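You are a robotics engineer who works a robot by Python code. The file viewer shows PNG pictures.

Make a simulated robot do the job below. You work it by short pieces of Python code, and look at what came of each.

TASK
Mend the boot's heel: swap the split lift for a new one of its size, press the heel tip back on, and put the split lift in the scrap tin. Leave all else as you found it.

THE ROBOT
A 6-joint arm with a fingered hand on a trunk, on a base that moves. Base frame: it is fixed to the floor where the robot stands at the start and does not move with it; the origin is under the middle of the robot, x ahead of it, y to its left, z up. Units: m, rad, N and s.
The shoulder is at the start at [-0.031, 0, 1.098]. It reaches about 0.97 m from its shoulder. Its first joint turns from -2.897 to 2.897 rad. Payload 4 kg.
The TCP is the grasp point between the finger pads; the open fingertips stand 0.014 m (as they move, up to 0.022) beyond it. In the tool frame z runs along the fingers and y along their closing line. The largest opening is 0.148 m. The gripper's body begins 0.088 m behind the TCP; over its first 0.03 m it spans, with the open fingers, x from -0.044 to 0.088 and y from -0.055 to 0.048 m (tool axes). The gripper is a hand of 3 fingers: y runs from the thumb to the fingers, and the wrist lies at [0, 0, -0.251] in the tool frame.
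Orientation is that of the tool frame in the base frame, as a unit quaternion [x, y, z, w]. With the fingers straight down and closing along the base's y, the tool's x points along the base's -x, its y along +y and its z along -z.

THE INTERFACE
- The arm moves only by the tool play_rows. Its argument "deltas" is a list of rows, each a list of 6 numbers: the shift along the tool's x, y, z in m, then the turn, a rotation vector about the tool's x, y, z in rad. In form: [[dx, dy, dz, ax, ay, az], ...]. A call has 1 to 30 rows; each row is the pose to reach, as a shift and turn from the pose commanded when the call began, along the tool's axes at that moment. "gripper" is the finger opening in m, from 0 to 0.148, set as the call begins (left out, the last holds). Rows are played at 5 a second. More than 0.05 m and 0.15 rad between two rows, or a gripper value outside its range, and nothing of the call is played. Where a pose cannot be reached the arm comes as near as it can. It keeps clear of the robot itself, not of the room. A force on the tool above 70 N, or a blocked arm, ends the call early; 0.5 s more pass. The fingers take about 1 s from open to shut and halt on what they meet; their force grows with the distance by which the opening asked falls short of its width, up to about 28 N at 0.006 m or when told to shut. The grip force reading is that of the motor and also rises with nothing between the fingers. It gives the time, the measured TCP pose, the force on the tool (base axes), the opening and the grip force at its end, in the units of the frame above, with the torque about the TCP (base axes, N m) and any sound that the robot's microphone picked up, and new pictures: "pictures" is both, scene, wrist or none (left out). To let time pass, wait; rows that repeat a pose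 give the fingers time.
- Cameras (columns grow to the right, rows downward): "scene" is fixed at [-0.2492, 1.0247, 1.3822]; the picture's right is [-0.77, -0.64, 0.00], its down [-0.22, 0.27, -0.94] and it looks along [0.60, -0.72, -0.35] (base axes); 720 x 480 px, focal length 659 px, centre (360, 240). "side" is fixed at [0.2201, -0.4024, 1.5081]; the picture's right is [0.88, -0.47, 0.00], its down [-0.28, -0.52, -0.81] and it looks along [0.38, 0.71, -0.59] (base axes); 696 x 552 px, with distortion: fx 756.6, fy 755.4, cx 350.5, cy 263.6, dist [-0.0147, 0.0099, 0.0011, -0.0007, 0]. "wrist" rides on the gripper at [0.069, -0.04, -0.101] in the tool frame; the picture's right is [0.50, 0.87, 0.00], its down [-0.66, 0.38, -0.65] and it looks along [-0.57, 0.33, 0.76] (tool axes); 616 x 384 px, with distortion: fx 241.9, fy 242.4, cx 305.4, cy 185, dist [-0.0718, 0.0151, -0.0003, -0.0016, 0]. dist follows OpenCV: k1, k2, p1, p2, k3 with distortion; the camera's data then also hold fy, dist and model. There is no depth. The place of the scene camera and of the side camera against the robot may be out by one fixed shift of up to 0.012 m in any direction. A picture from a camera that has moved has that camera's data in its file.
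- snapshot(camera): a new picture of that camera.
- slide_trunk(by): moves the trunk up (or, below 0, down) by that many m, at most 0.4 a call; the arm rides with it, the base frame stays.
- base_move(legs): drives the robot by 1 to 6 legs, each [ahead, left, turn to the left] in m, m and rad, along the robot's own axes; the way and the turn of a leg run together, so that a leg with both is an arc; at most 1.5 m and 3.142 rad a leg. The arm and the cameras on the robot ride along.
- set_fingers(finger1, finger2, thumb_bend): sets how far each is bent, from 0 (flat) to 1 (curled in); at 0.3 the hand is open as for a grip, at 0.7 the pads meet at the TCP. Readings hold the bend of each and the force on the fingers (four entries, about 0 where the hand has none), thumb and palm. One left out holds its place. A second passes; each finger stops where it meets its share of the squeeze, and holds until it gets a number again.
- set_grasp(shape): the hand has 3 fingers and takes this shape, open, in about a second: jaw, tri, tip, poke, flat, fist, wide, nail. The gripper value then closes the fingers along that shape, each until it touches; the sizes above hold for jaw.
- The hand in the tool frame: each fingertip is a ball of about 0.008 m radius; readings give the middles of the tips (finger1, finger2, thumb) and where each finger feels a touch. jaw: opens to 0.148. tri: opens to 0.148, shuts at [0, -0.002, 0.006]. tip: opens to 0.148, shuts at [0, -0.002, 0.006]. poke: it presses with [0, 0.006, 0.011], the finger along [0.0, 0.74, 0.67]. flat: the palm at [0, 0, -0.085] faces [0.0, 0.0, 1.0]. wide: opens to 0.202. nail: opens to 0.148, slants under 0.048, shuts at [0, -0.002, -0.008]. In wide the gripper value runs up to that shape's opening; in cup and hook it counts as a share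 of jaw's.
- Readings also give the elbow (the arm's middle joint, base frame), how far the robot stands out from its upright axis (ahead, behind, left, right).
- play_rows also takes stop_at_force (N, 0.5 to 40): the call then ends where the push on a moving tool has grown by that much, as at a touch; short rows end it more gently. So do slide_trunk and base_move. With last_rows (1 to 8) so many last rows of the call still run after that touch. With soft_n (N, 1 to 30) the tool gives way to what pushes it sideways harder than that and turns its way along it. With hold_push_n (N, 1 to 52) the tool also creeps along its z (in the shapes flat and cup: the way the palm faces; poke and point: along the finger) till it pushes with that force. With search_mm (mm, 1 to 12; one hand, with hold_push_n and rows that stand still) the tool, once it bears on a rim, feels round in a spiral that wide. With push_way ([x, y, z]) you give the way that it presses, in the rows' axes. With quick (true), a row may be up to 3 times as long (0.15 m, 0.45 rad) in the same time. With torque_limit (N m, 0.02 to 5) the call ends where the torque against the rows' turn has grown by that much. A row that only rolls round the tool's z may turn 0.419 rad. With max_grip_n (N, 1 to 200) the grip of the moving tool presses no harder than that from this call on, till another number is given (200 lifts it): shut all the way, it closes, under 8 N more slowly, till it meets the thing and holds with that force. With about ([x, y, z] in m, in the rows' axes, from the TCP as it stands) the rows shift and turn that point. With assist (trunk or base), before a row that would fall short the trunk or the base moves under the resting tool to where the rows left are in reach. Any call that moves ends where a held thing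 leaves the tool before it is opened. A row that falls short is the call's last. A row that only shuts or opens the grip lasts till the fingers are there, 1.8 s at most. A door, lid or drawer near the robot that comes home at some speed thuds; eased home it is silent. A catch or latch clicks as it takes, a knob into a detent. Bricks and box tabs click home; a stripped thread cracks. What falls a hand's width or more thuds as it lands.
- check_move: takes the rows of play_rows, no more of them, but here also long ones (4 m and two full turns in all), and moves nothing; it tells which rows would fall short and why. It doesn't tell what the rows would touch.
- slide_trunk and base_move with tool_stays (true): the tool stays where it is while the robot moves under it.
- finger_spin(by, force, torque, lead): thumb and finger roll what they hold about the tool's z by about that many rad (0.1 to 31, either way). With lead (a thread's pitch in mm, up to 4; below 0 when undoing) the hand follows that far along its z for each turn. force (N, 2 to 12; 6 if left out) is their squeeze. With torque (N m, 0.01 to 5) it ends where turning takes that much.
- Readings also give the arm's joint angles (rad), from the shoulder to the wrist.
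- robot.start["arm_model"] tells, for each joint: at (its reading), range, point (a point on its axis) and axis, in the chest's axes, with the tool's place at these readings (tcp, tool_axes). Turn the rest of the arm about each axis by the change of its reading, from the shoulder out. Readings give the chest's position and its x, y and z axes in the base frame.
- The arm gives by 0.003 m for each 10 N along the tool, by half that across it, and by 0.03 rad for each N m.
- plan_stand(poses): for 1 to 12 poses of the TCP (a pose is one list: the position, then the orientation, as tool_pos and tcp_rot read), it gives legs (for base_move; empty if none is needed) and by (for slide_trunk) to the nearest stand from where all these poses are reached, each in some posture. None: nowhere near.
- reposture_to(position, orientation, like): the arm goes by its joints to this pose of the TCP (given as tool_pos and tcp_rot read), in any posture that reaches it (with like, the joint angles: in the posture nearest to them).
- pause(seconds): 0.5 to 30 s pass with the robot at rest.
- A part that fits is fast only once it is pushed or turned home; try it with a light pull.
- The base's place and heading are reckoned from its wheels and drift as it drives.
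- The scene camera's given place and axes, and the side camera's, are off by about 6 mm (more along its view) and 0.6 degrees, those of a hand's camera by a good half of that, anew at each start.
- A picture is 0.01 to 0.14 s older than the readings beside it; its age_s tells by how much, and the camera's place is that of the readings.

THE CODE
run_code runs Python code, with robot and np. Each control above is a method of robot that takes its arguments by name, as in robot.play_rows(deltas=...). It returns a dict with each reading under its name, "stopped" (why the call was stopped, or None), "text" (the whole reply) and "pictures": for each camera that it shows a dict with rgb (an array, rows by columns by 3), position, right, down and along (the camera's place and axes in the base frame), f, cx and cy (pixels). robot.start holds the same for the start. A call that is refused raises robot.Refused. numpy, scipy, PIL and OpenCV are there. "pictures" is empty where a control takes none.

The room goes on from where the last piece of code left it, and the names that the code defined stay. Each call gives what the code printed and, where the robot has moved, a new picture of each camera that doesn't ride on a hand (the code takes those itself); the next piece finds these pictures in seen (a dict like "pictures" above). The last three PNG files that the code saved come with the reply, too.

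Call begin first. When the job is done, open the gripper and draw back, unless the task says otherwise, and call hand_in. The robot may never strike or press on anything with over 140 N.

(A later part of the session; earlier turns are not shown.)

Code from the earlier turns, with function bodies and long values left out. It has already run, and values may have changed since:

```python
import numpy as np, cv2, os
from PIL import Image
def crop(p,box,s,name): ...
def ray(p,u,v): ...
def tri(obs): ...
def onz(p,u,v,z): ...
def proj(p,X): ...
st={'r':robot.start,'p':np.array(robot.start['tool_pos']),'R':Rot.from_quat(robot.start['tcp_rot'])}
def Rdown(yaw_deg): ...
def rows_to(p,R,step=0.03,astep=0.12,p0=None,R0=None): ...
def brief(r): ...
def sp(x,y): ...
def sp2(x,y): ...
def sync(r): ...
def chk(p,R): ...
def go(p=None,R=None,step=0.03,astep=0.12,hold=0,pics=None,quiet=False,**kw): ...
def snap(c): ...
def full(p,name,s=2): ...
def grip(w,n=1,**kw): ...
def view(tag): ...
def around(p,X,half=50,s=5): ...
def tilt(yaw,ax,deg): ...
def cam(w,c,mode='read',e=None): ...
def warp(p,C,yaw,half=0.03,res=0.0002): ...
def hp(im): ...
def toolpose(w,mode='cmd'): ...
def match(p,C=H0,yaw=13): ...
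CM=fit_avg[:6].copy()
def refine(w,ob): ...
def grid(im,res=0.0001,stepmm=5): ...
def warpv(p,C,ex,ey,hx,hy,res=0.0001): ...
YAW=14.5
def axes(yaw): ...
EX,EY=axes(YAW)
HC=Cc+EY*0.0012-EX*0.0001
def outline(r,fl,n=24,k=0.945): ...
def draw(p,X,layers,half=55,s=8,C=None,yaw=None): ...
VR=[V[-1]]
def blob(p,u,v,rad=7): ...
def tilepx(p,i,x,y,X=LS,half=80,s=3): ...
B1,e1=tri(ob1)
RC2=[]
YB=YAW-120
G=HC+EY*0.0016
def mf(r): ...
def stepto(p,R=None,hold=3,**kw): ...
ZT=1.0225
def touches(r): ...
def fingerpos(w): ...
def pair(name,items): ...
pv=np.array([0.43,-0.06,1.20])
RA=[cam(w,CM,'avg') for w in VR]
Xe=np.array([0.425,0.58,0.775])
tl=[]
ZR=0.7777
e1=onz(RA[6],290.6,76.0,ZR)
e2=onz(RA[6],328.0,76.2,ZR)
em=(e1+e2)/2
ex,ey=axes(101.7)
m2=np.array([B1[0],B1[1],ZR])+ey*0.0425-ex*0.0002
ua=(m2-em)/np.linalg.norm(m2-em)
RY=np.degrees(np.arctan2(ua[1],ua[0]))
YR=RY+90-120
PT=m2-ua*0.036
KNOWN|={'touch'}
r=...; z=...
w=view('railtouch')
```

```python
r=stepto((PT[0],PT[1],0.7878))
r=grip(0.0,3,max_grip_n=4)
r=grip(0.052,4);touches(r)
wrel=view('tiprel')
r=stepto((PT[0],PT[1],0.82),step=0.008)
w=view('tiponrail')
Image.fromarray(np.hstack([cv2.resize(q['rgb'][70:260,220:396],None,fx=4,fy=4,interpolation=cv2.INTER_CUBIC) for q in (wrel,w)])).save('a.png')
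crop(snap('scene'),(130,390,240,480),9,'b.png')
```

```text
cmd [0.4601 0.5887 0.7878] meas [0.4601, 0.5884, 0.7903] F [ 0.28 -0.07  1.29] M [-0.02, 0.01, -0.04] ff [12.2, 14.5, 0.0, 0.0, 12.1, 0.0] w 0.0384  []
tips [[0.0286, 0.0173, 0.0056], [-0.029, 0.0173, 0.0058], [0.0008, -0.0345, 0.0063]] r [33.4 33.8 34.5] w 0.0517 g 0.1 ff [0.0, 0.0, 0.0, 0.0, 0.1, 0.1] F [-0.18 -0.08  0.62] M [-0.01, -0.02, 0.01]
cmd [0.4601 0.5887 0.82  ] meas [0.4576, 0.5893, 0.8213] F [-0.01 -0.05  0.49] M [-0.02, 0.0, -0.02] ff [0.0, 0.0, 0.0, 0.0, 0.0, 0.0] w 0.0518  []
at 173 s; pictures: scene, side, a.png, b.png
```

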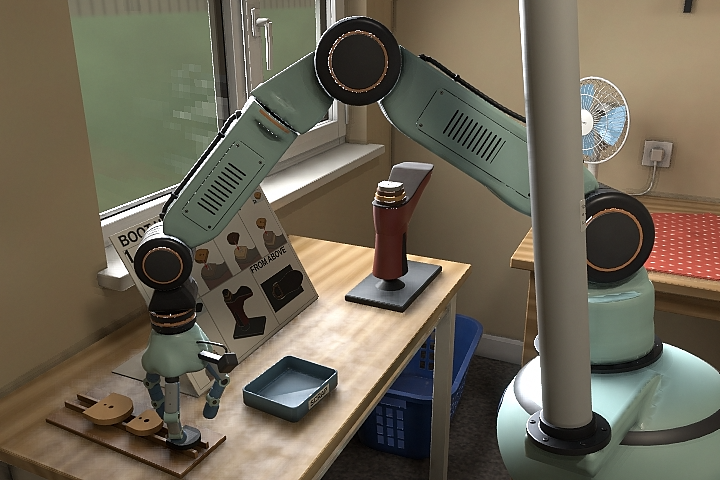

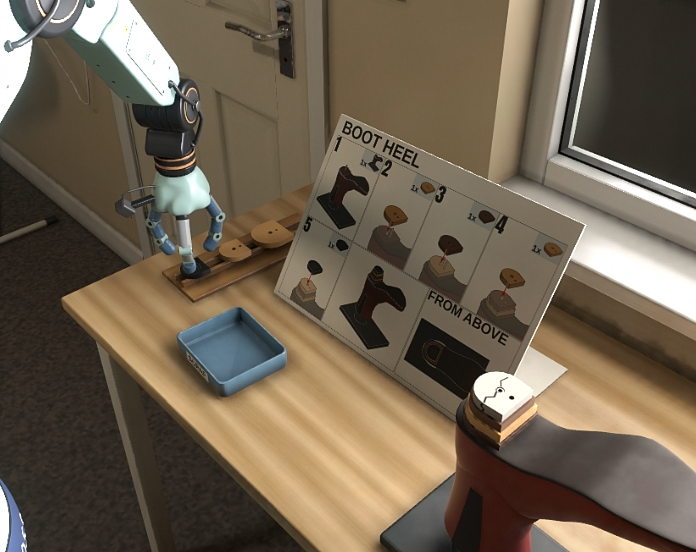

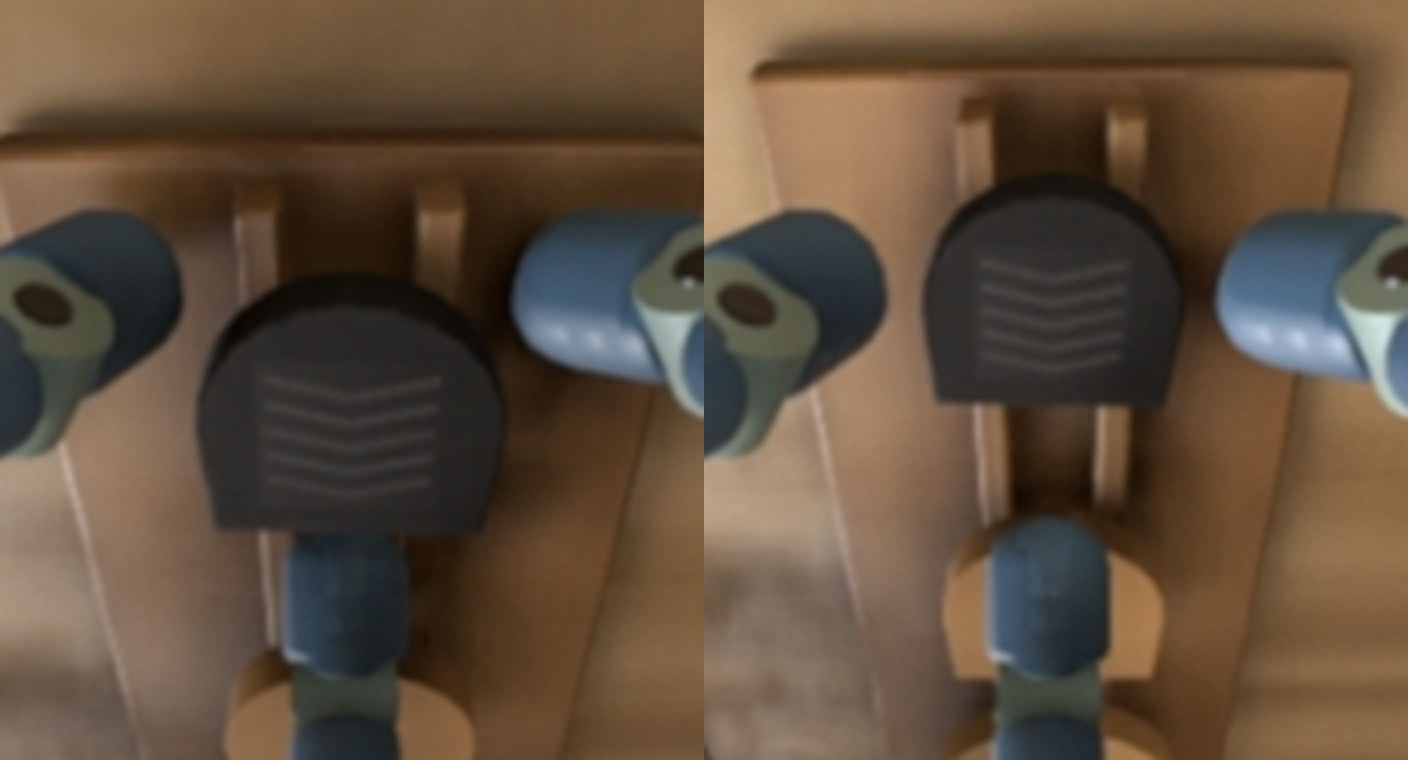

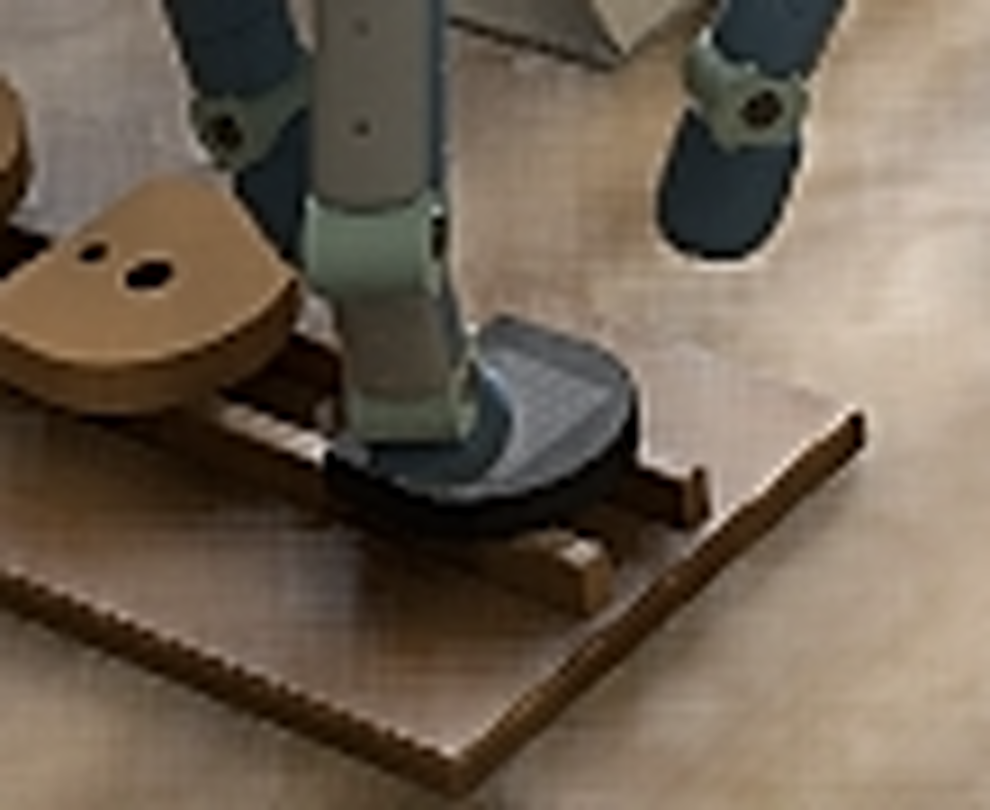

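```python
go((PT[0],PT[1],0.92),quiet=True,gripper=0.09)
go((0.45,0.385,0.92),Rdown(YR),quiet=True,hold=2);wt1=view('tin1')
go((0.45,0.385,0.92),Rdown(-75),quiet=True,hold=2);wt2=view('tin2')
go((0.46,0.22,1.10),Rdown(-90),quiet=True)
go((G[0],G[1],1.10),Rdown(YB),quiet=True)
VG=[]
for yaw,z in [(YB,1.06),(YB+90,1.045),(YB-90,1.045),(YB,1.04)]:
    go((G[0],G[1],z),Rdown(yaw),hold=2,quiet=True);VG.append(view('grey'))
Image.fromarray(np.hstack([wt1['rgb'],wt2['rgb']])).save('a.png')
ZL=ZT-0.008
ims=[grid(warp(cam(w,CM,'avg'),[HC[0],HC[1],ZL],YAW,half=0.03,res=0.0001)[0]) for w in VG]
Image.fromarray(np.vstack([np.hstack(ims[:2]),np.hstack(ims[2:])])).save('b.png')
```

```text
at 196 s; pictures: scene, side, a.png, b.png
```

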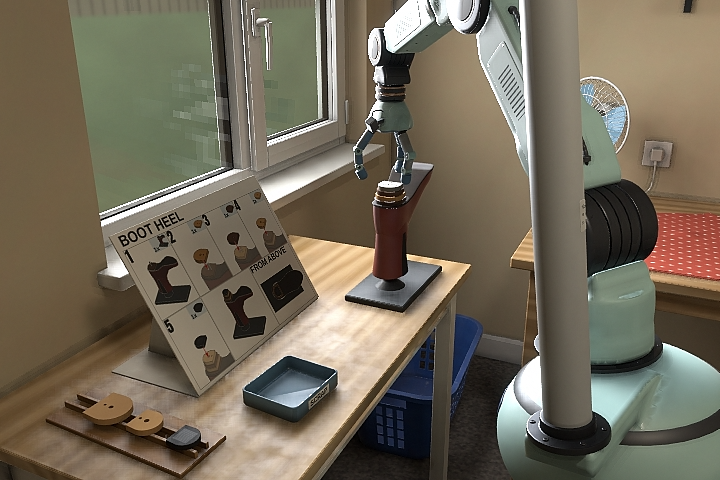

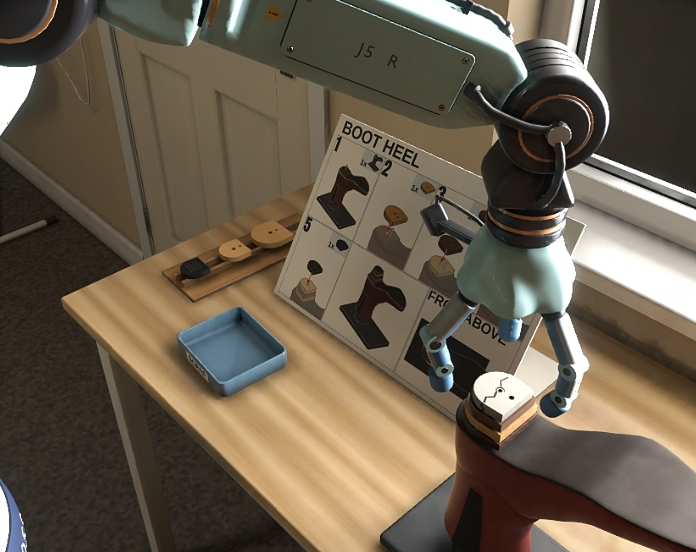

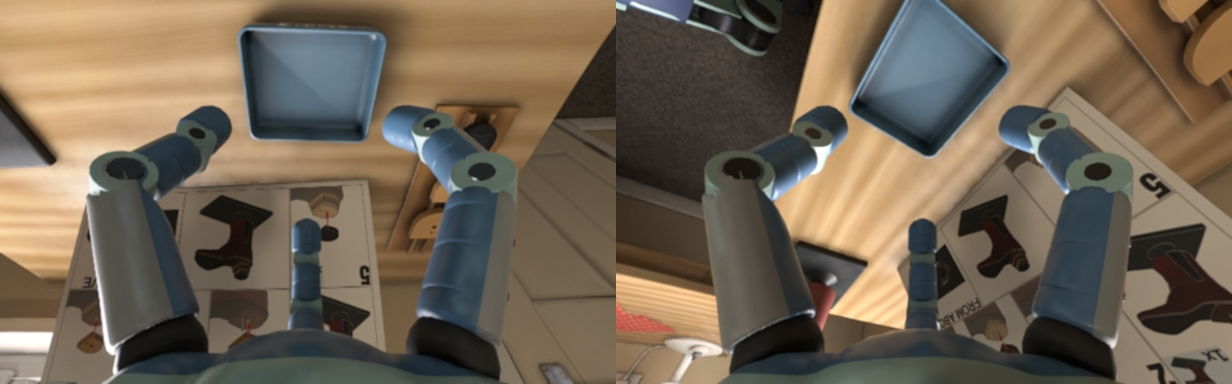

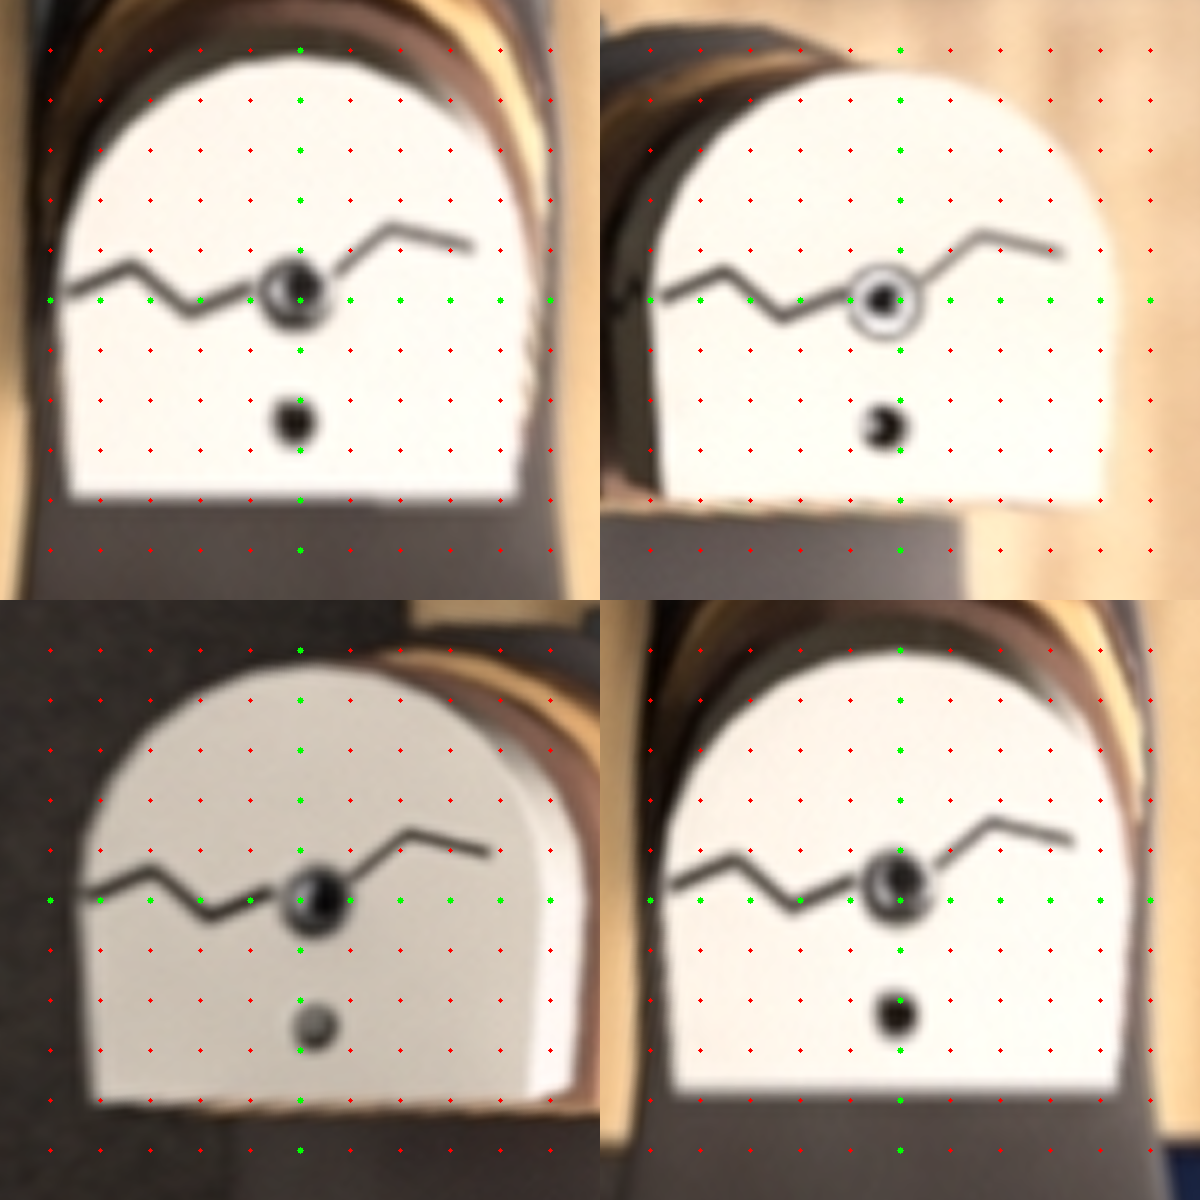

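```python
def wp2px(p,C,yaw,x,y,half=0.03,res=0.0001):
    ex,ey=axes(yaw);n=int(round(2*half/res));X=np.array(C)+(x-(n-1)/2)*res*ex-(y-(n-1)/2)*res*ey
    return proj(p,X)[0]
pts={'hole':[(295,294),(284,301),(316,302),(297,288)],'small':[(294,423),(284,427),(315,427),(295,415)],'v1':[(131,265),(124,270),(151,271),(134,258)],'v2':[(190,313),(183,318),(210,318),(194,308)],'v3':[(390,227),(382,233),(409,233),(392,221)]}
GC=[cam(w,CM,'avg') for w in VG]
for k,v in pts.items():
    X,e=tri([(p,*wp2px(p,[HC[0],HC[1],ZL],YAW,*q)) for p,q in zip(GC,v)]);print(k,X,e,np.round([(X-HC)@EX*1000,(X-HC)@EY*1000],1))
for w in VG: print(w['cmd'][0],w['tool_pos'],toolpose(w,'read')[0])
t1=cam(wt1,CM,'avg');t2=cam(wt2,CM,'avg')
for a,b in [((241,29),None),((386,35),(916-616,-12)),((366,139),(1008-616,64)),((250,137),(930-616,157))]:
    print(onz(t1,*a,0.79), tri([(t1,*a),(t2,*b)]) if b else '')
```

```text
hole [ 0.5695 -0.0303  1.0122] [0.0004, 0.0002, 0.0004, 0.0001] [-0.2 -0.4]
small [ 0.5726 -0.0427  1.0124] [0.0005, 0.0002, 0.0005, 0.0002] [ -0.3 -13.2]
v1 [ 0.5527 -0.0313  1.0126] [0.0005, 0.0002, 0.0004, 0.0001] [-16.7   2.8]
v2 [ 0.5598 -0.0345  1.0126] [0.0005, 0.0002, 0.0004, 0.0] [-10.7  -2.1]
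v3 [ 0.5771 -0.0211  1.0125] [0.0005, 0.0002, 0.0004, 0.0001] [9.5 6.6]
[ 0.5692 -0.0283  1.06  ] [ 0.5685 -0.0289  1.0592] [ 0.5674 -0.0287  1.0606]
[ 0.5692 -0.0283  1.045 ] [ 0.5678 -0.0287  1.0453] [ 0.5677 -0.0288  1.0446]
[ 0.5692 -0.0283  1.045 ] [ 0.5674 -0.0287  1.0452] [ 0.5665 -0.0277  1.0452]
[ 0.5692 -0.0283  1.04  ] [ 0.5684 -0.0286  1.041 ] [ 0.5667 -0.0263  1.0414]
[0.4073 0.3207 0.79  ] 
[0.3868 0.441  0.79  ] (array([0.3874, 0.4391, 0.7954]), [0.0011, 0.0011])
[0.486  0.4594 0.79  ] (array([0.4835, 0.4576, 0.7947]), [0.0001, 0.0001])
[0.5093 0.3344 0.79  ] (array([0.513 , 0.3336, 0.7826]), [0.0008, 0.0008])
at 196 s; pictures: none, as the robot has not moved
```

```python
HT=np.array([0.5695,-0.0303,1.0125])
G=HT+EY*0.0017
r=grip(0.062,2)
ZG2=1.0145
r=stepto((G[0],G[1],ZG2),step=0.006)
wopen=view('grey_open');sopen=snap('side')
r=grip(0.052,2);r=grip(0.0,6,max_grip_n=4);touches(r)
r=grip(0.0,4,max_grip_n=12);touches(r)
wg0=view('grey_grip');sg0=snap('side');GL=[(ZG2,wg0,sg0)]
for dz in [0.002,0.004]:
    r=stepto((G[0],G[1],ZG2+dz),hold=2)
    if mf(r)[2]<-10: break
w=view('g');s=snap('side');GL.append((st['p'][2],w,s))
pair('a.png',[(wopen,sopen),(wg0,sg0),(w,s)])
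```

```text
cmd [ 0.5691 -0.0287  1.0145] meas [0.5685, -0.0289, 1.0137] F [-0.02 -0.2   0.06] M [0.01, -0.02, -0.02] ff [0.0, 0.1, 0.1, 0.1, 0.1, 0.0] w 0.061  []
tips [[0.0257, 0.0143, 0.0048], [-0.0252, 0.014, 0.0062], [0.0002, -0.0288, 0.0051]] r [29.4 28.8 28.8] w 0.0435 g 3.7 ff [3.3, 3.7, 0.1, 0.1, 3.1, 0.1] F [ 0.22 -0.01  0.09] M [0.0, -0.02, -0.01]
  touch [[0.0203, 0.0114, 0.006], [-0.0202, 0.0113, 0.0057], [-0.0002, -0.0234, 0.0064]] ['r23.3 zt6.0 zw1.0085', 'r23.1 zt5.7 zw1.0088', 'r23.4 zt6.4 zw1.0081']
tips [[0.0249, 0.0136, 0.0048], [-0.0236, 0.0138, 0.0056], [-0.0006, -0.0272, 0.005]] r [28.4 27.3 27.2] w 0.0423 g 12.3 ff [10.4, 11.2, 0.0, 0.0, 10.0, 0.0] F [0.3  0.21 0.26] M [0.0, -0.01, 0.01]
  touch [[0.02, 0.0123, 0.0045], [-0.0186, 0.012, 0.0055], [-0.0012, -0.0223, 0.0042]] ['r23.5 zt4.5 zw1.0100', 'r22.1 zt5.5 zw1.0090', 'r22.3 zt4.2 zw1.0103']
cmd [ 0.5691 -0.0287  1.0165] meas [0.5678, -0.0283, 1.0169] F [-0.16  0.15  0.14] M [0.01, 0.04, 0.03] ff [10.3, 10.9, 0.1, 0.0, 9.9, 0.0] w 0.0421  []
cmd [ 0.5691 -0.0287  1.0185] meas [0.5676, -0.0291, 1.0187] F [-0.12 -0.41 -0.14] M [0.03, 0.0, 0.02] ff [10.3, 11.4, 0.0, 0.1, 9.8, 0.0] w 0.0415  []
at 205 s; pictures: scene, side, a.png
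```

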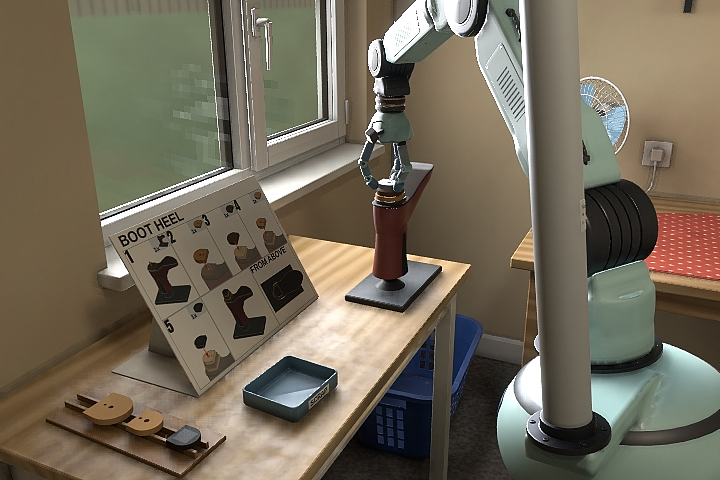

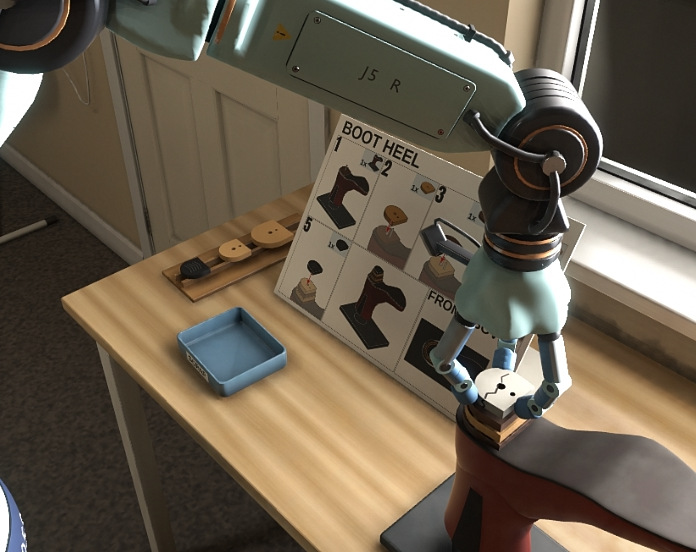

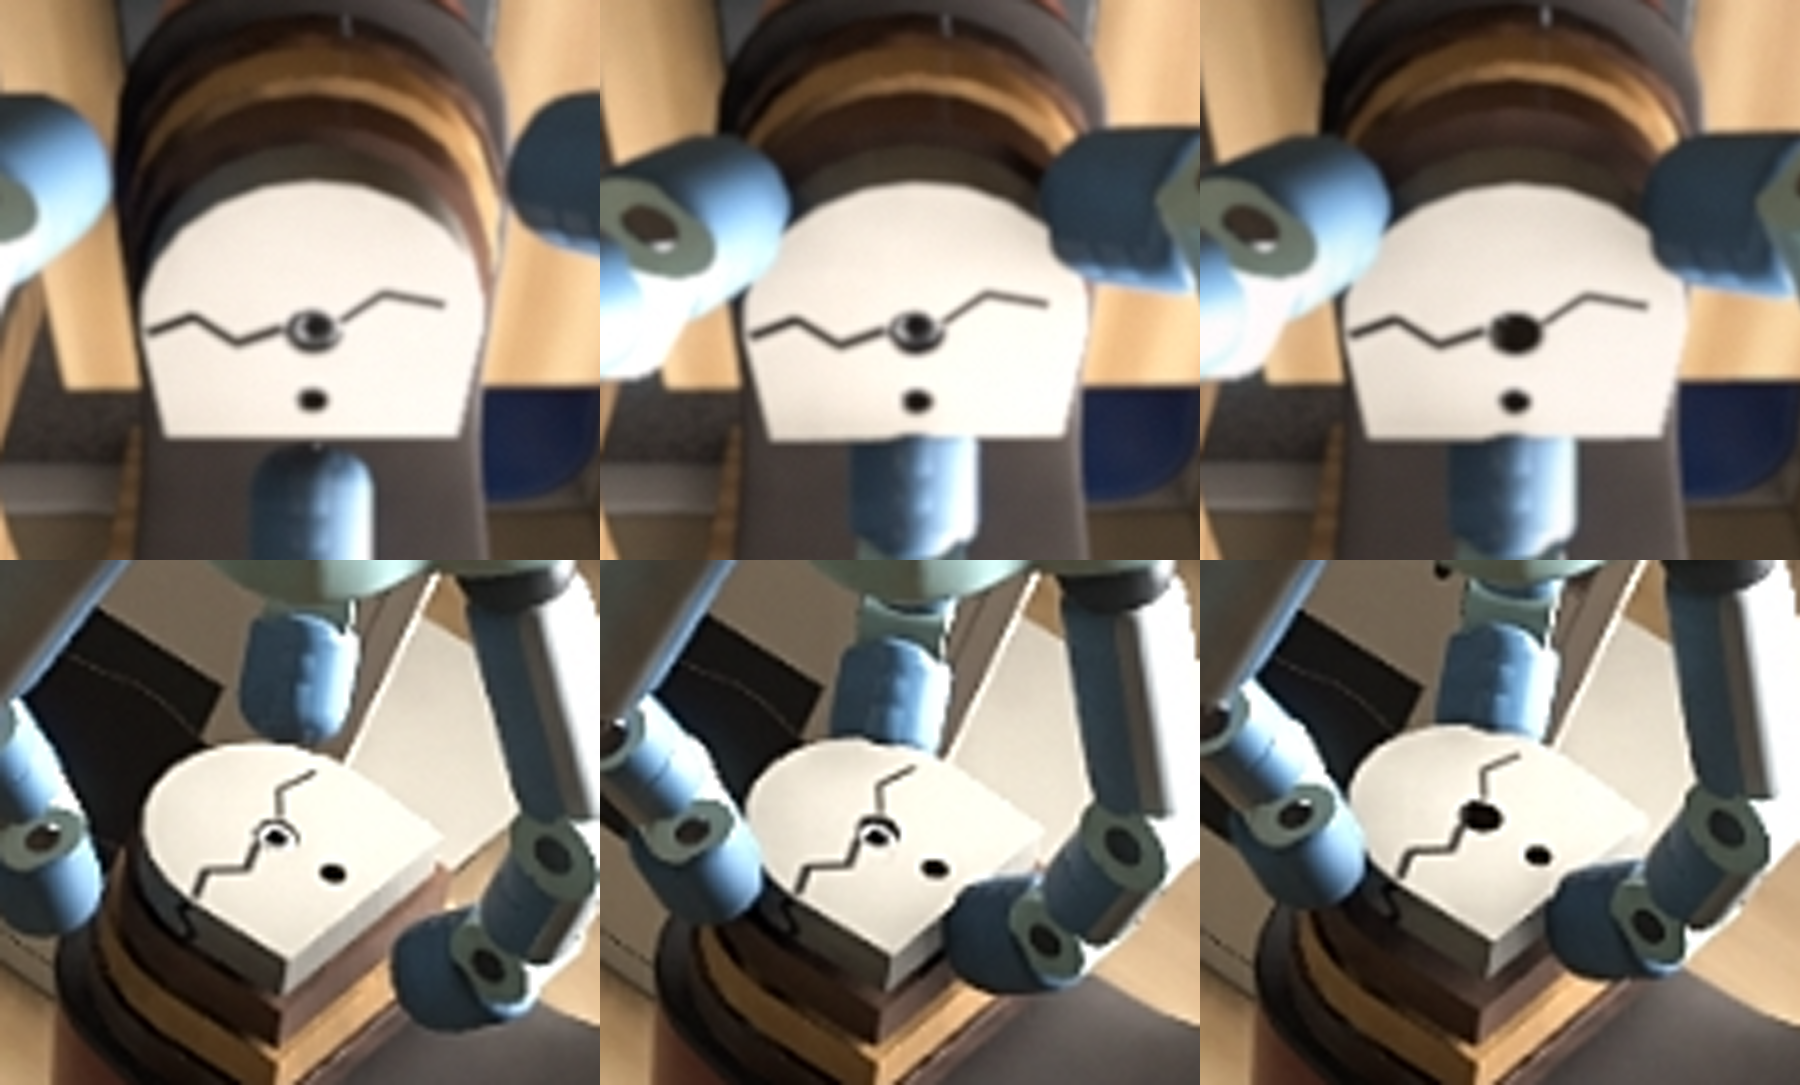

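```python
for dz in [0.007,0.010,0.013,0.020]:
    r=stepto((G[0],G[1],ZG2+dz),hold=2)
    GL.append((st['p'][2],view('g'),snap('side')))
r=stepto((G[0],G[1],ZG2+0.07),step=0.01,hold=2)
wgh=view('greyheld');s=snap('side')
pair('a.png',[q[1:] for q in GL[3:6]])
crop(s,(440,290,580,450),6,'b.png');crop(snap('scene'),(360,130,430,220),10,'c.png')
```

```text
cmd [ 0.5691 -0.0287  1.0215] meas [0.568, -0.0299, 1.0206] F [ 0.26  0.63 -0.35] M [0.03, 0.0, 0.01] ff [10.2, 11.6, 0.0, 0.1, 10.0, 0.0] w 0.0414  []
cmd [ 0.5691 -0.0287  1.0245] meas [0.568, -0.0288, 1.0244] F [ 0.1  -0.18  0.21] M [0.01, 0.01, -0.02] ff [10.2, 11.6, 0.0, 0.1, 9.9, 0.0] w 0.0414  []
cmd [ 0.5691 -0.0287  1.0275] meas [0.5684, -0.0285, 1.0271] F [ 0.35 -0.31  0.23] M [0.03, 0.05, 0.0] ff [11.0, 11.3, 0.0, 0.1, 10.0, 0.0] w 0.0416  []
cmd [ 0.5691 -0.0287  1.0345] meas [0.568, -0.0291, 1.0334] F [-0.44 -0.06 -0.58] M [0.02, 0.01, -0.01] ff [10.9, 11.3, 0.0, 0.0, 10.0, 0.0] w 0.0413  []
cmd [ 0.5691 -0.0287  1.0845] meas [0.5674, -0.0285, 1.084] F [ 0.23 -0.33  0.  ] M [0.0, -0.01, -0.03] ff [10.7, 11.8, 0.0, 0.0, 10.1, 0.0] w 0.0413  []
at 209 s; pictures: scene, side, a.png, b.png, c.png
```

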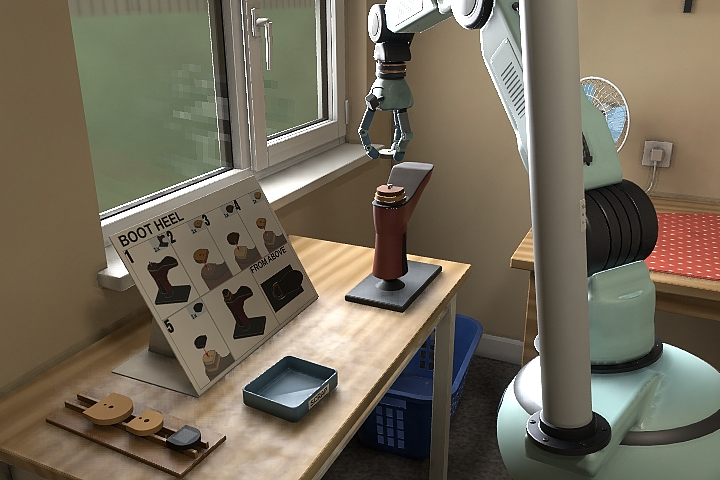

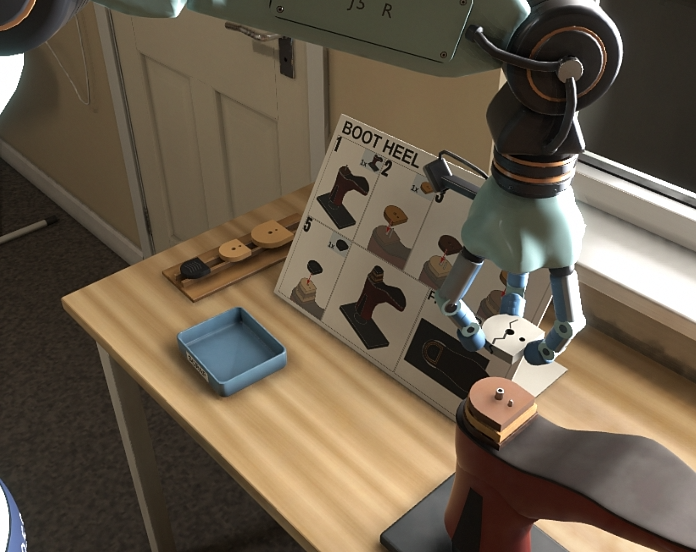

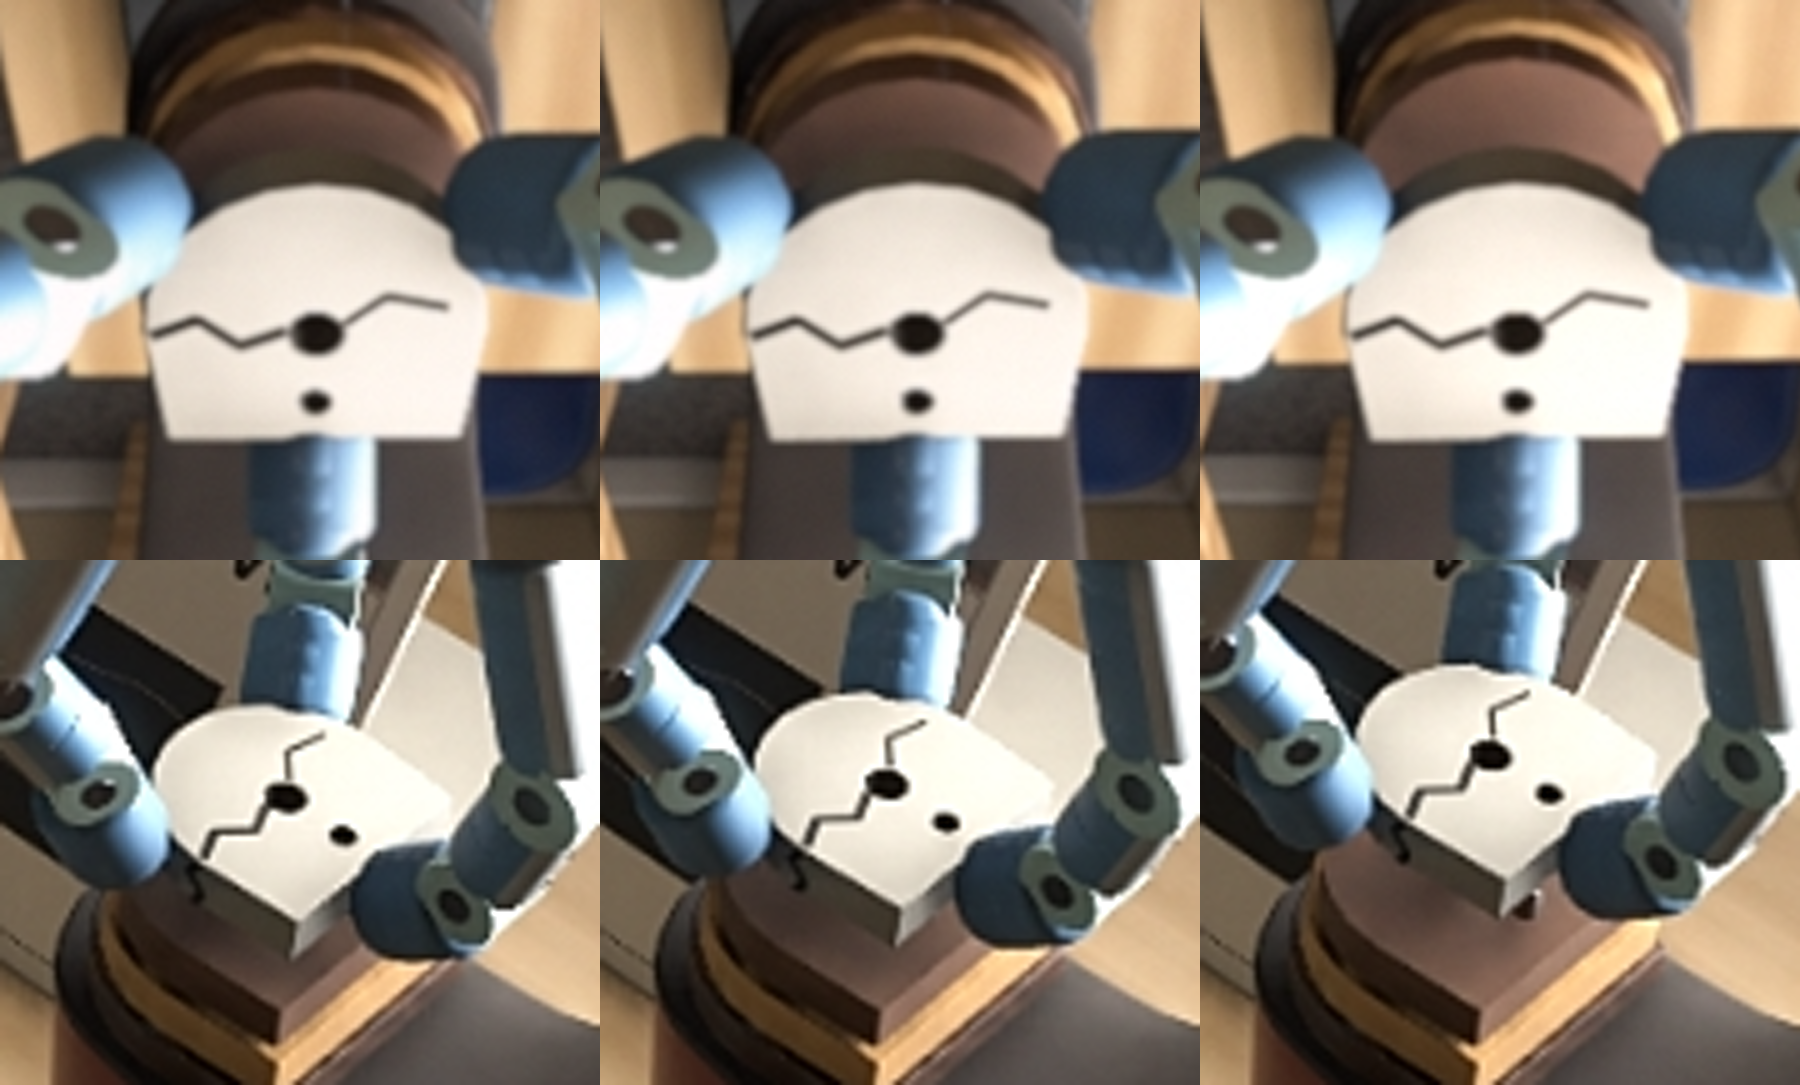

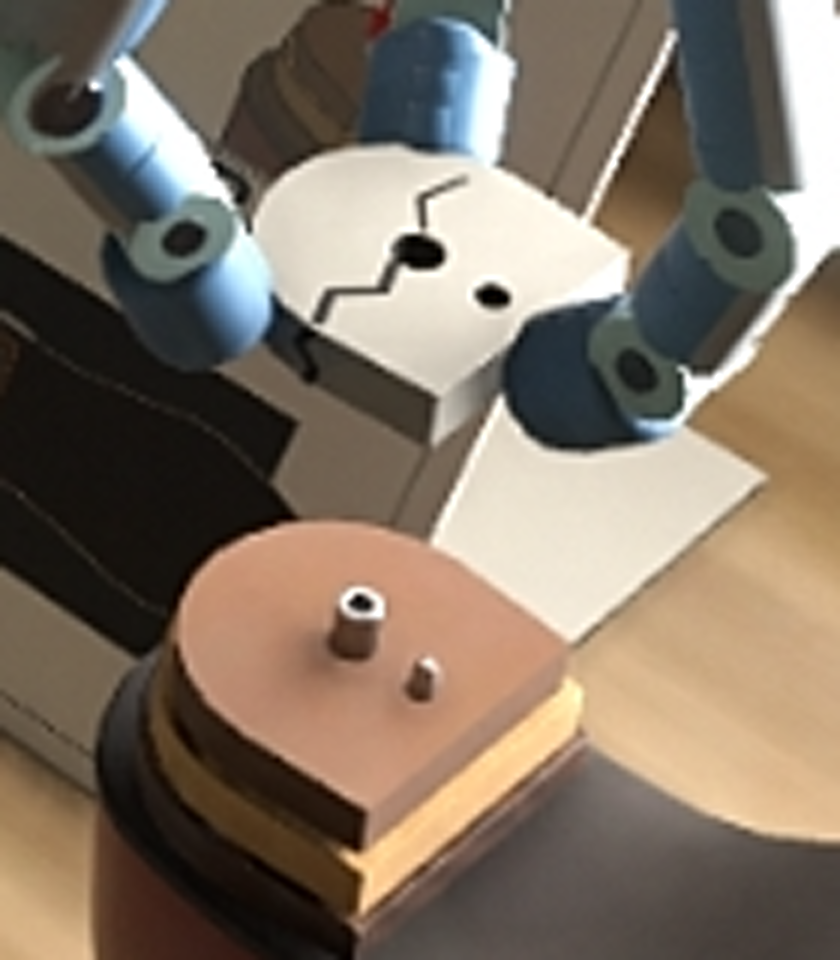

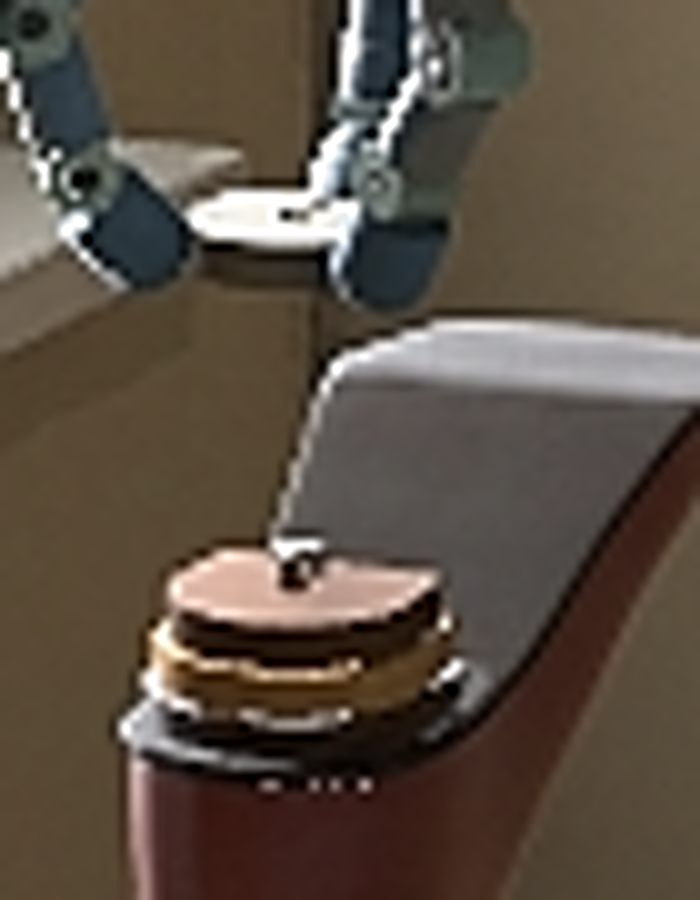

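```python
TC=np.array([0.447,0.388,0.79])
rows=[]
for z in (0.786,0.792):
    rows.append(np.hstack([grid(warp(p,[TC[0],TC[1],z],10,half=0.09,res=0.0003)[0],0.0003,10) for p in (t1,t2)]))
Image.fromarray(np.vstack(rows)).save('a.png')
```

```text
at 209 s; pictures: a.png
```

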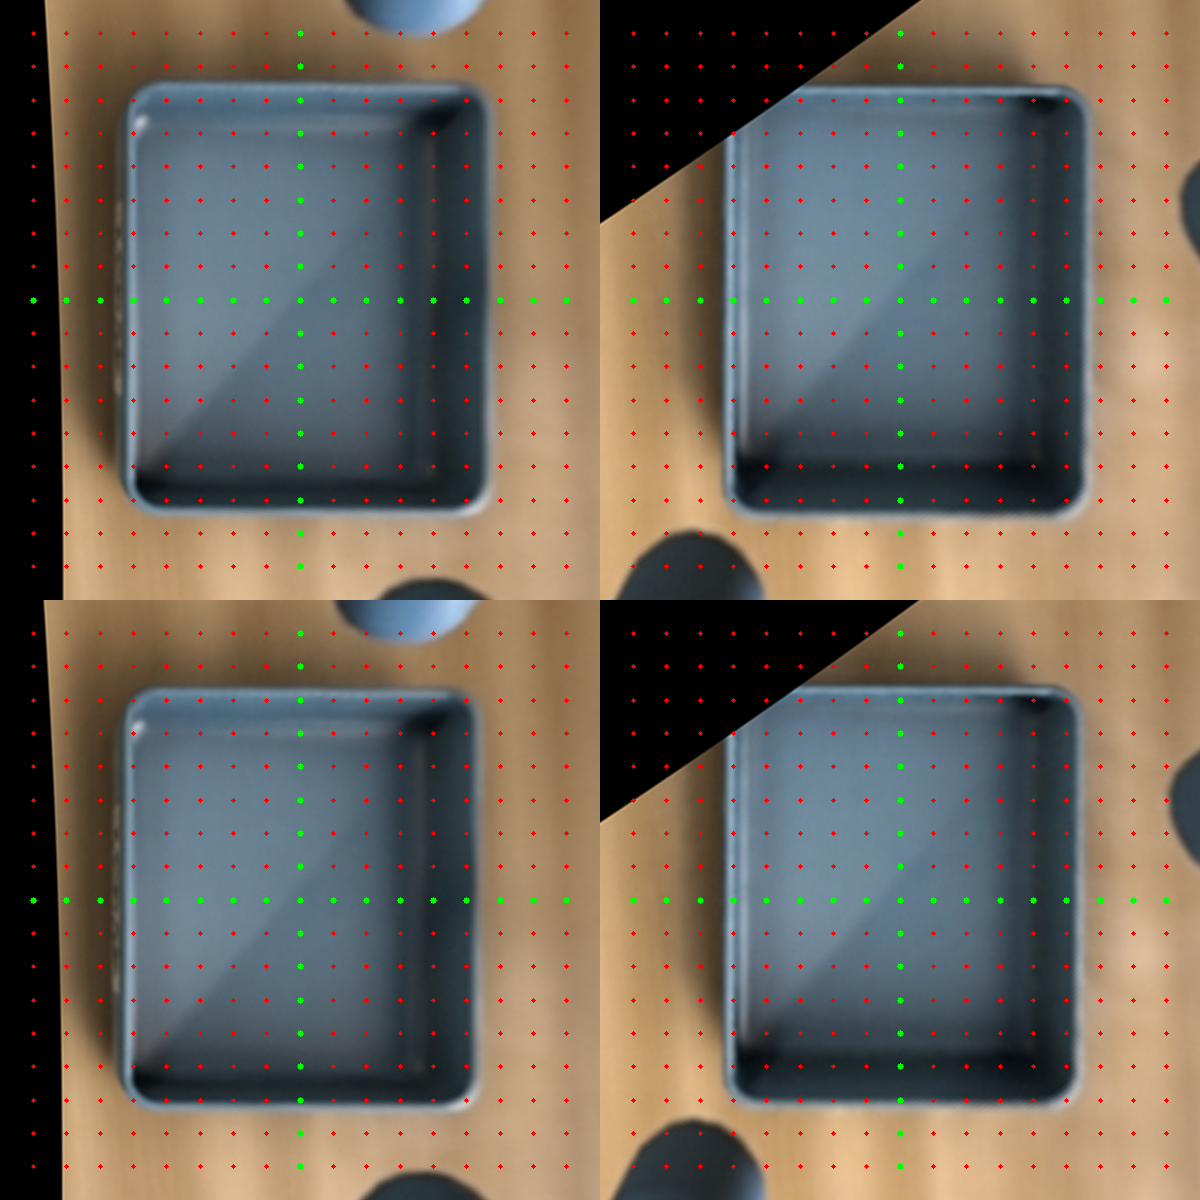

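```python
nx,_=axes(10);PTin=TC-nx*0.008
go((0.52,0.06,1.10),Rdown(-90),quiet=True,step=0.025)
go((0.44,0.30,0.98),Rdown(-40),quiet=True,step=0.025)
go((PTin[0],PTin[1],0.83),Rdown(-20),quiet=True,step=0.02)
r=stepto((PTin[0],PTin[1],0.786),step=0.005,stop_at_force=3)
z=0.784
while z>0.773 and not r['stopped']:
    r=stepto((PTin[0],PTin[1],z),hold=2)
    if mf(r)[2]>1.0 or np.abs(mf(r)[:2]).max()>1.5: break
    z-=0.001
touches(r)
w=view('intin');full(w,'a.png',2);crop(snap('side'),(150,240,320,410),5,'b.png')
```

```text
cmd [0.4391 0.3866 0.786 ] meas [0.4383, 0.3856, 0.7861] F [-0.56 -0.3  -0.31] M [0.0, 0.01, 0.03] ff [11.5, 12.3, 0.0, 0.0, 10.3, 0.1] w 0.0417  []
cmd [0.4391 0.3866 0.784 ] meas [0.4386, 0.3863, 0.7841] F [0.12 0.12 0.22] M [-0.01, 0.0, -0.01] ff [11.5, 12.3, 0.0, 0.0, 10.3, 0.0] w 0.0417  []
cmd [0.4391 0.3866 0.783 ] meas [0.4388, 0.3865, 0.7845] F [-0.06 -0.16 -0.18] M [-0.03, -0.01, 0.03] ff [11.5, 12.3, 0.0, 0.0, 10.3, 0.0] w 0.0417  []
cmd [0.4391 0.3866 0.782 ] meas [0.4382, 0.3871, 0.7827] F [-0.03 -0.04 -0.07] M [-0.01, 0.01, 0.05] ff [11.5, 12.2, 0.0, 0.0, 10.3, 0.1] w 0.0417  []
cmd [0.4391 0.3866 0.781 ] meas [0.438, 0.3864, 0.7827] F [-0.21 -0.11  0.14] M [-0.02, -0.01, 0.0] ff [11.5, 12.3, 0.1, 0.0, 10.3, 0.0] w 0.0417  []
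cmd [0.4391 0.3866 0.78  ] meas [0.4383, 0.3873, 0.7798] F [ 0.37 -0.34 -0.08] M [0.01, 0.01, -0.03] ff [11.5, 12.3, 0.1, 0.0, 10.4, 0.0] w 0.0417  []
cmd [0.4391 0.3866 0.779 ] meas [0.437, 0.3858, 0.7806] F [ 0.06  0.07 -0.34] M [0.0, 0.0, -0.01] ff [11.4, 12.3, 0.0, 0.0, 10.3, 0.0] w 0.0417  []
cmd [0.4391 0.3866 0.778 ] meas [0.4378, 0.3862, 0.7791] F [-0.36 -0.03  0.39] M [0.01, -0.01, -0.01] ff [11.7, 12.5, 0.1, 0.0, 10.3, 0.0] w 0.0417  []
cmd [0.4391 0.3866 0.777 ] meas [0.4377, 0.3864, 0.7788] F [-0.08  0.55  1.87] M [0.02, -0.07, 0.02] ff [11.7, 15.0, 0.0, 0.0, 10.4, 0.1] w 0.0417  []
tips [[0.0233, 0.0147, 0.0049], [-0.0239, 0.0148, 0.0056], [-0.0006, -0.0272, 0.005]] r [27.5 28.1 27.2] w 0.0417 g 12.4 ff [11.7, 15.0, 0.0, 0.0, 10.4, 0.1] F [-0.08  0.55  1.87] M [0.02, -0.07, 0.02]
  touch [[0.0189, 0.0127, 0.0046], [-0.0196, 0.0125, 0.0068], [-0.0017, -0.0222, 0.0051]] ['r22.8 zt4.6 zw0.7724', 'r23.2 zt6.8 zw0.7702', 'r22.3 zt5.1 zw0.7719']
at 224 s; pictures: scene, side, a.png, b.png
```

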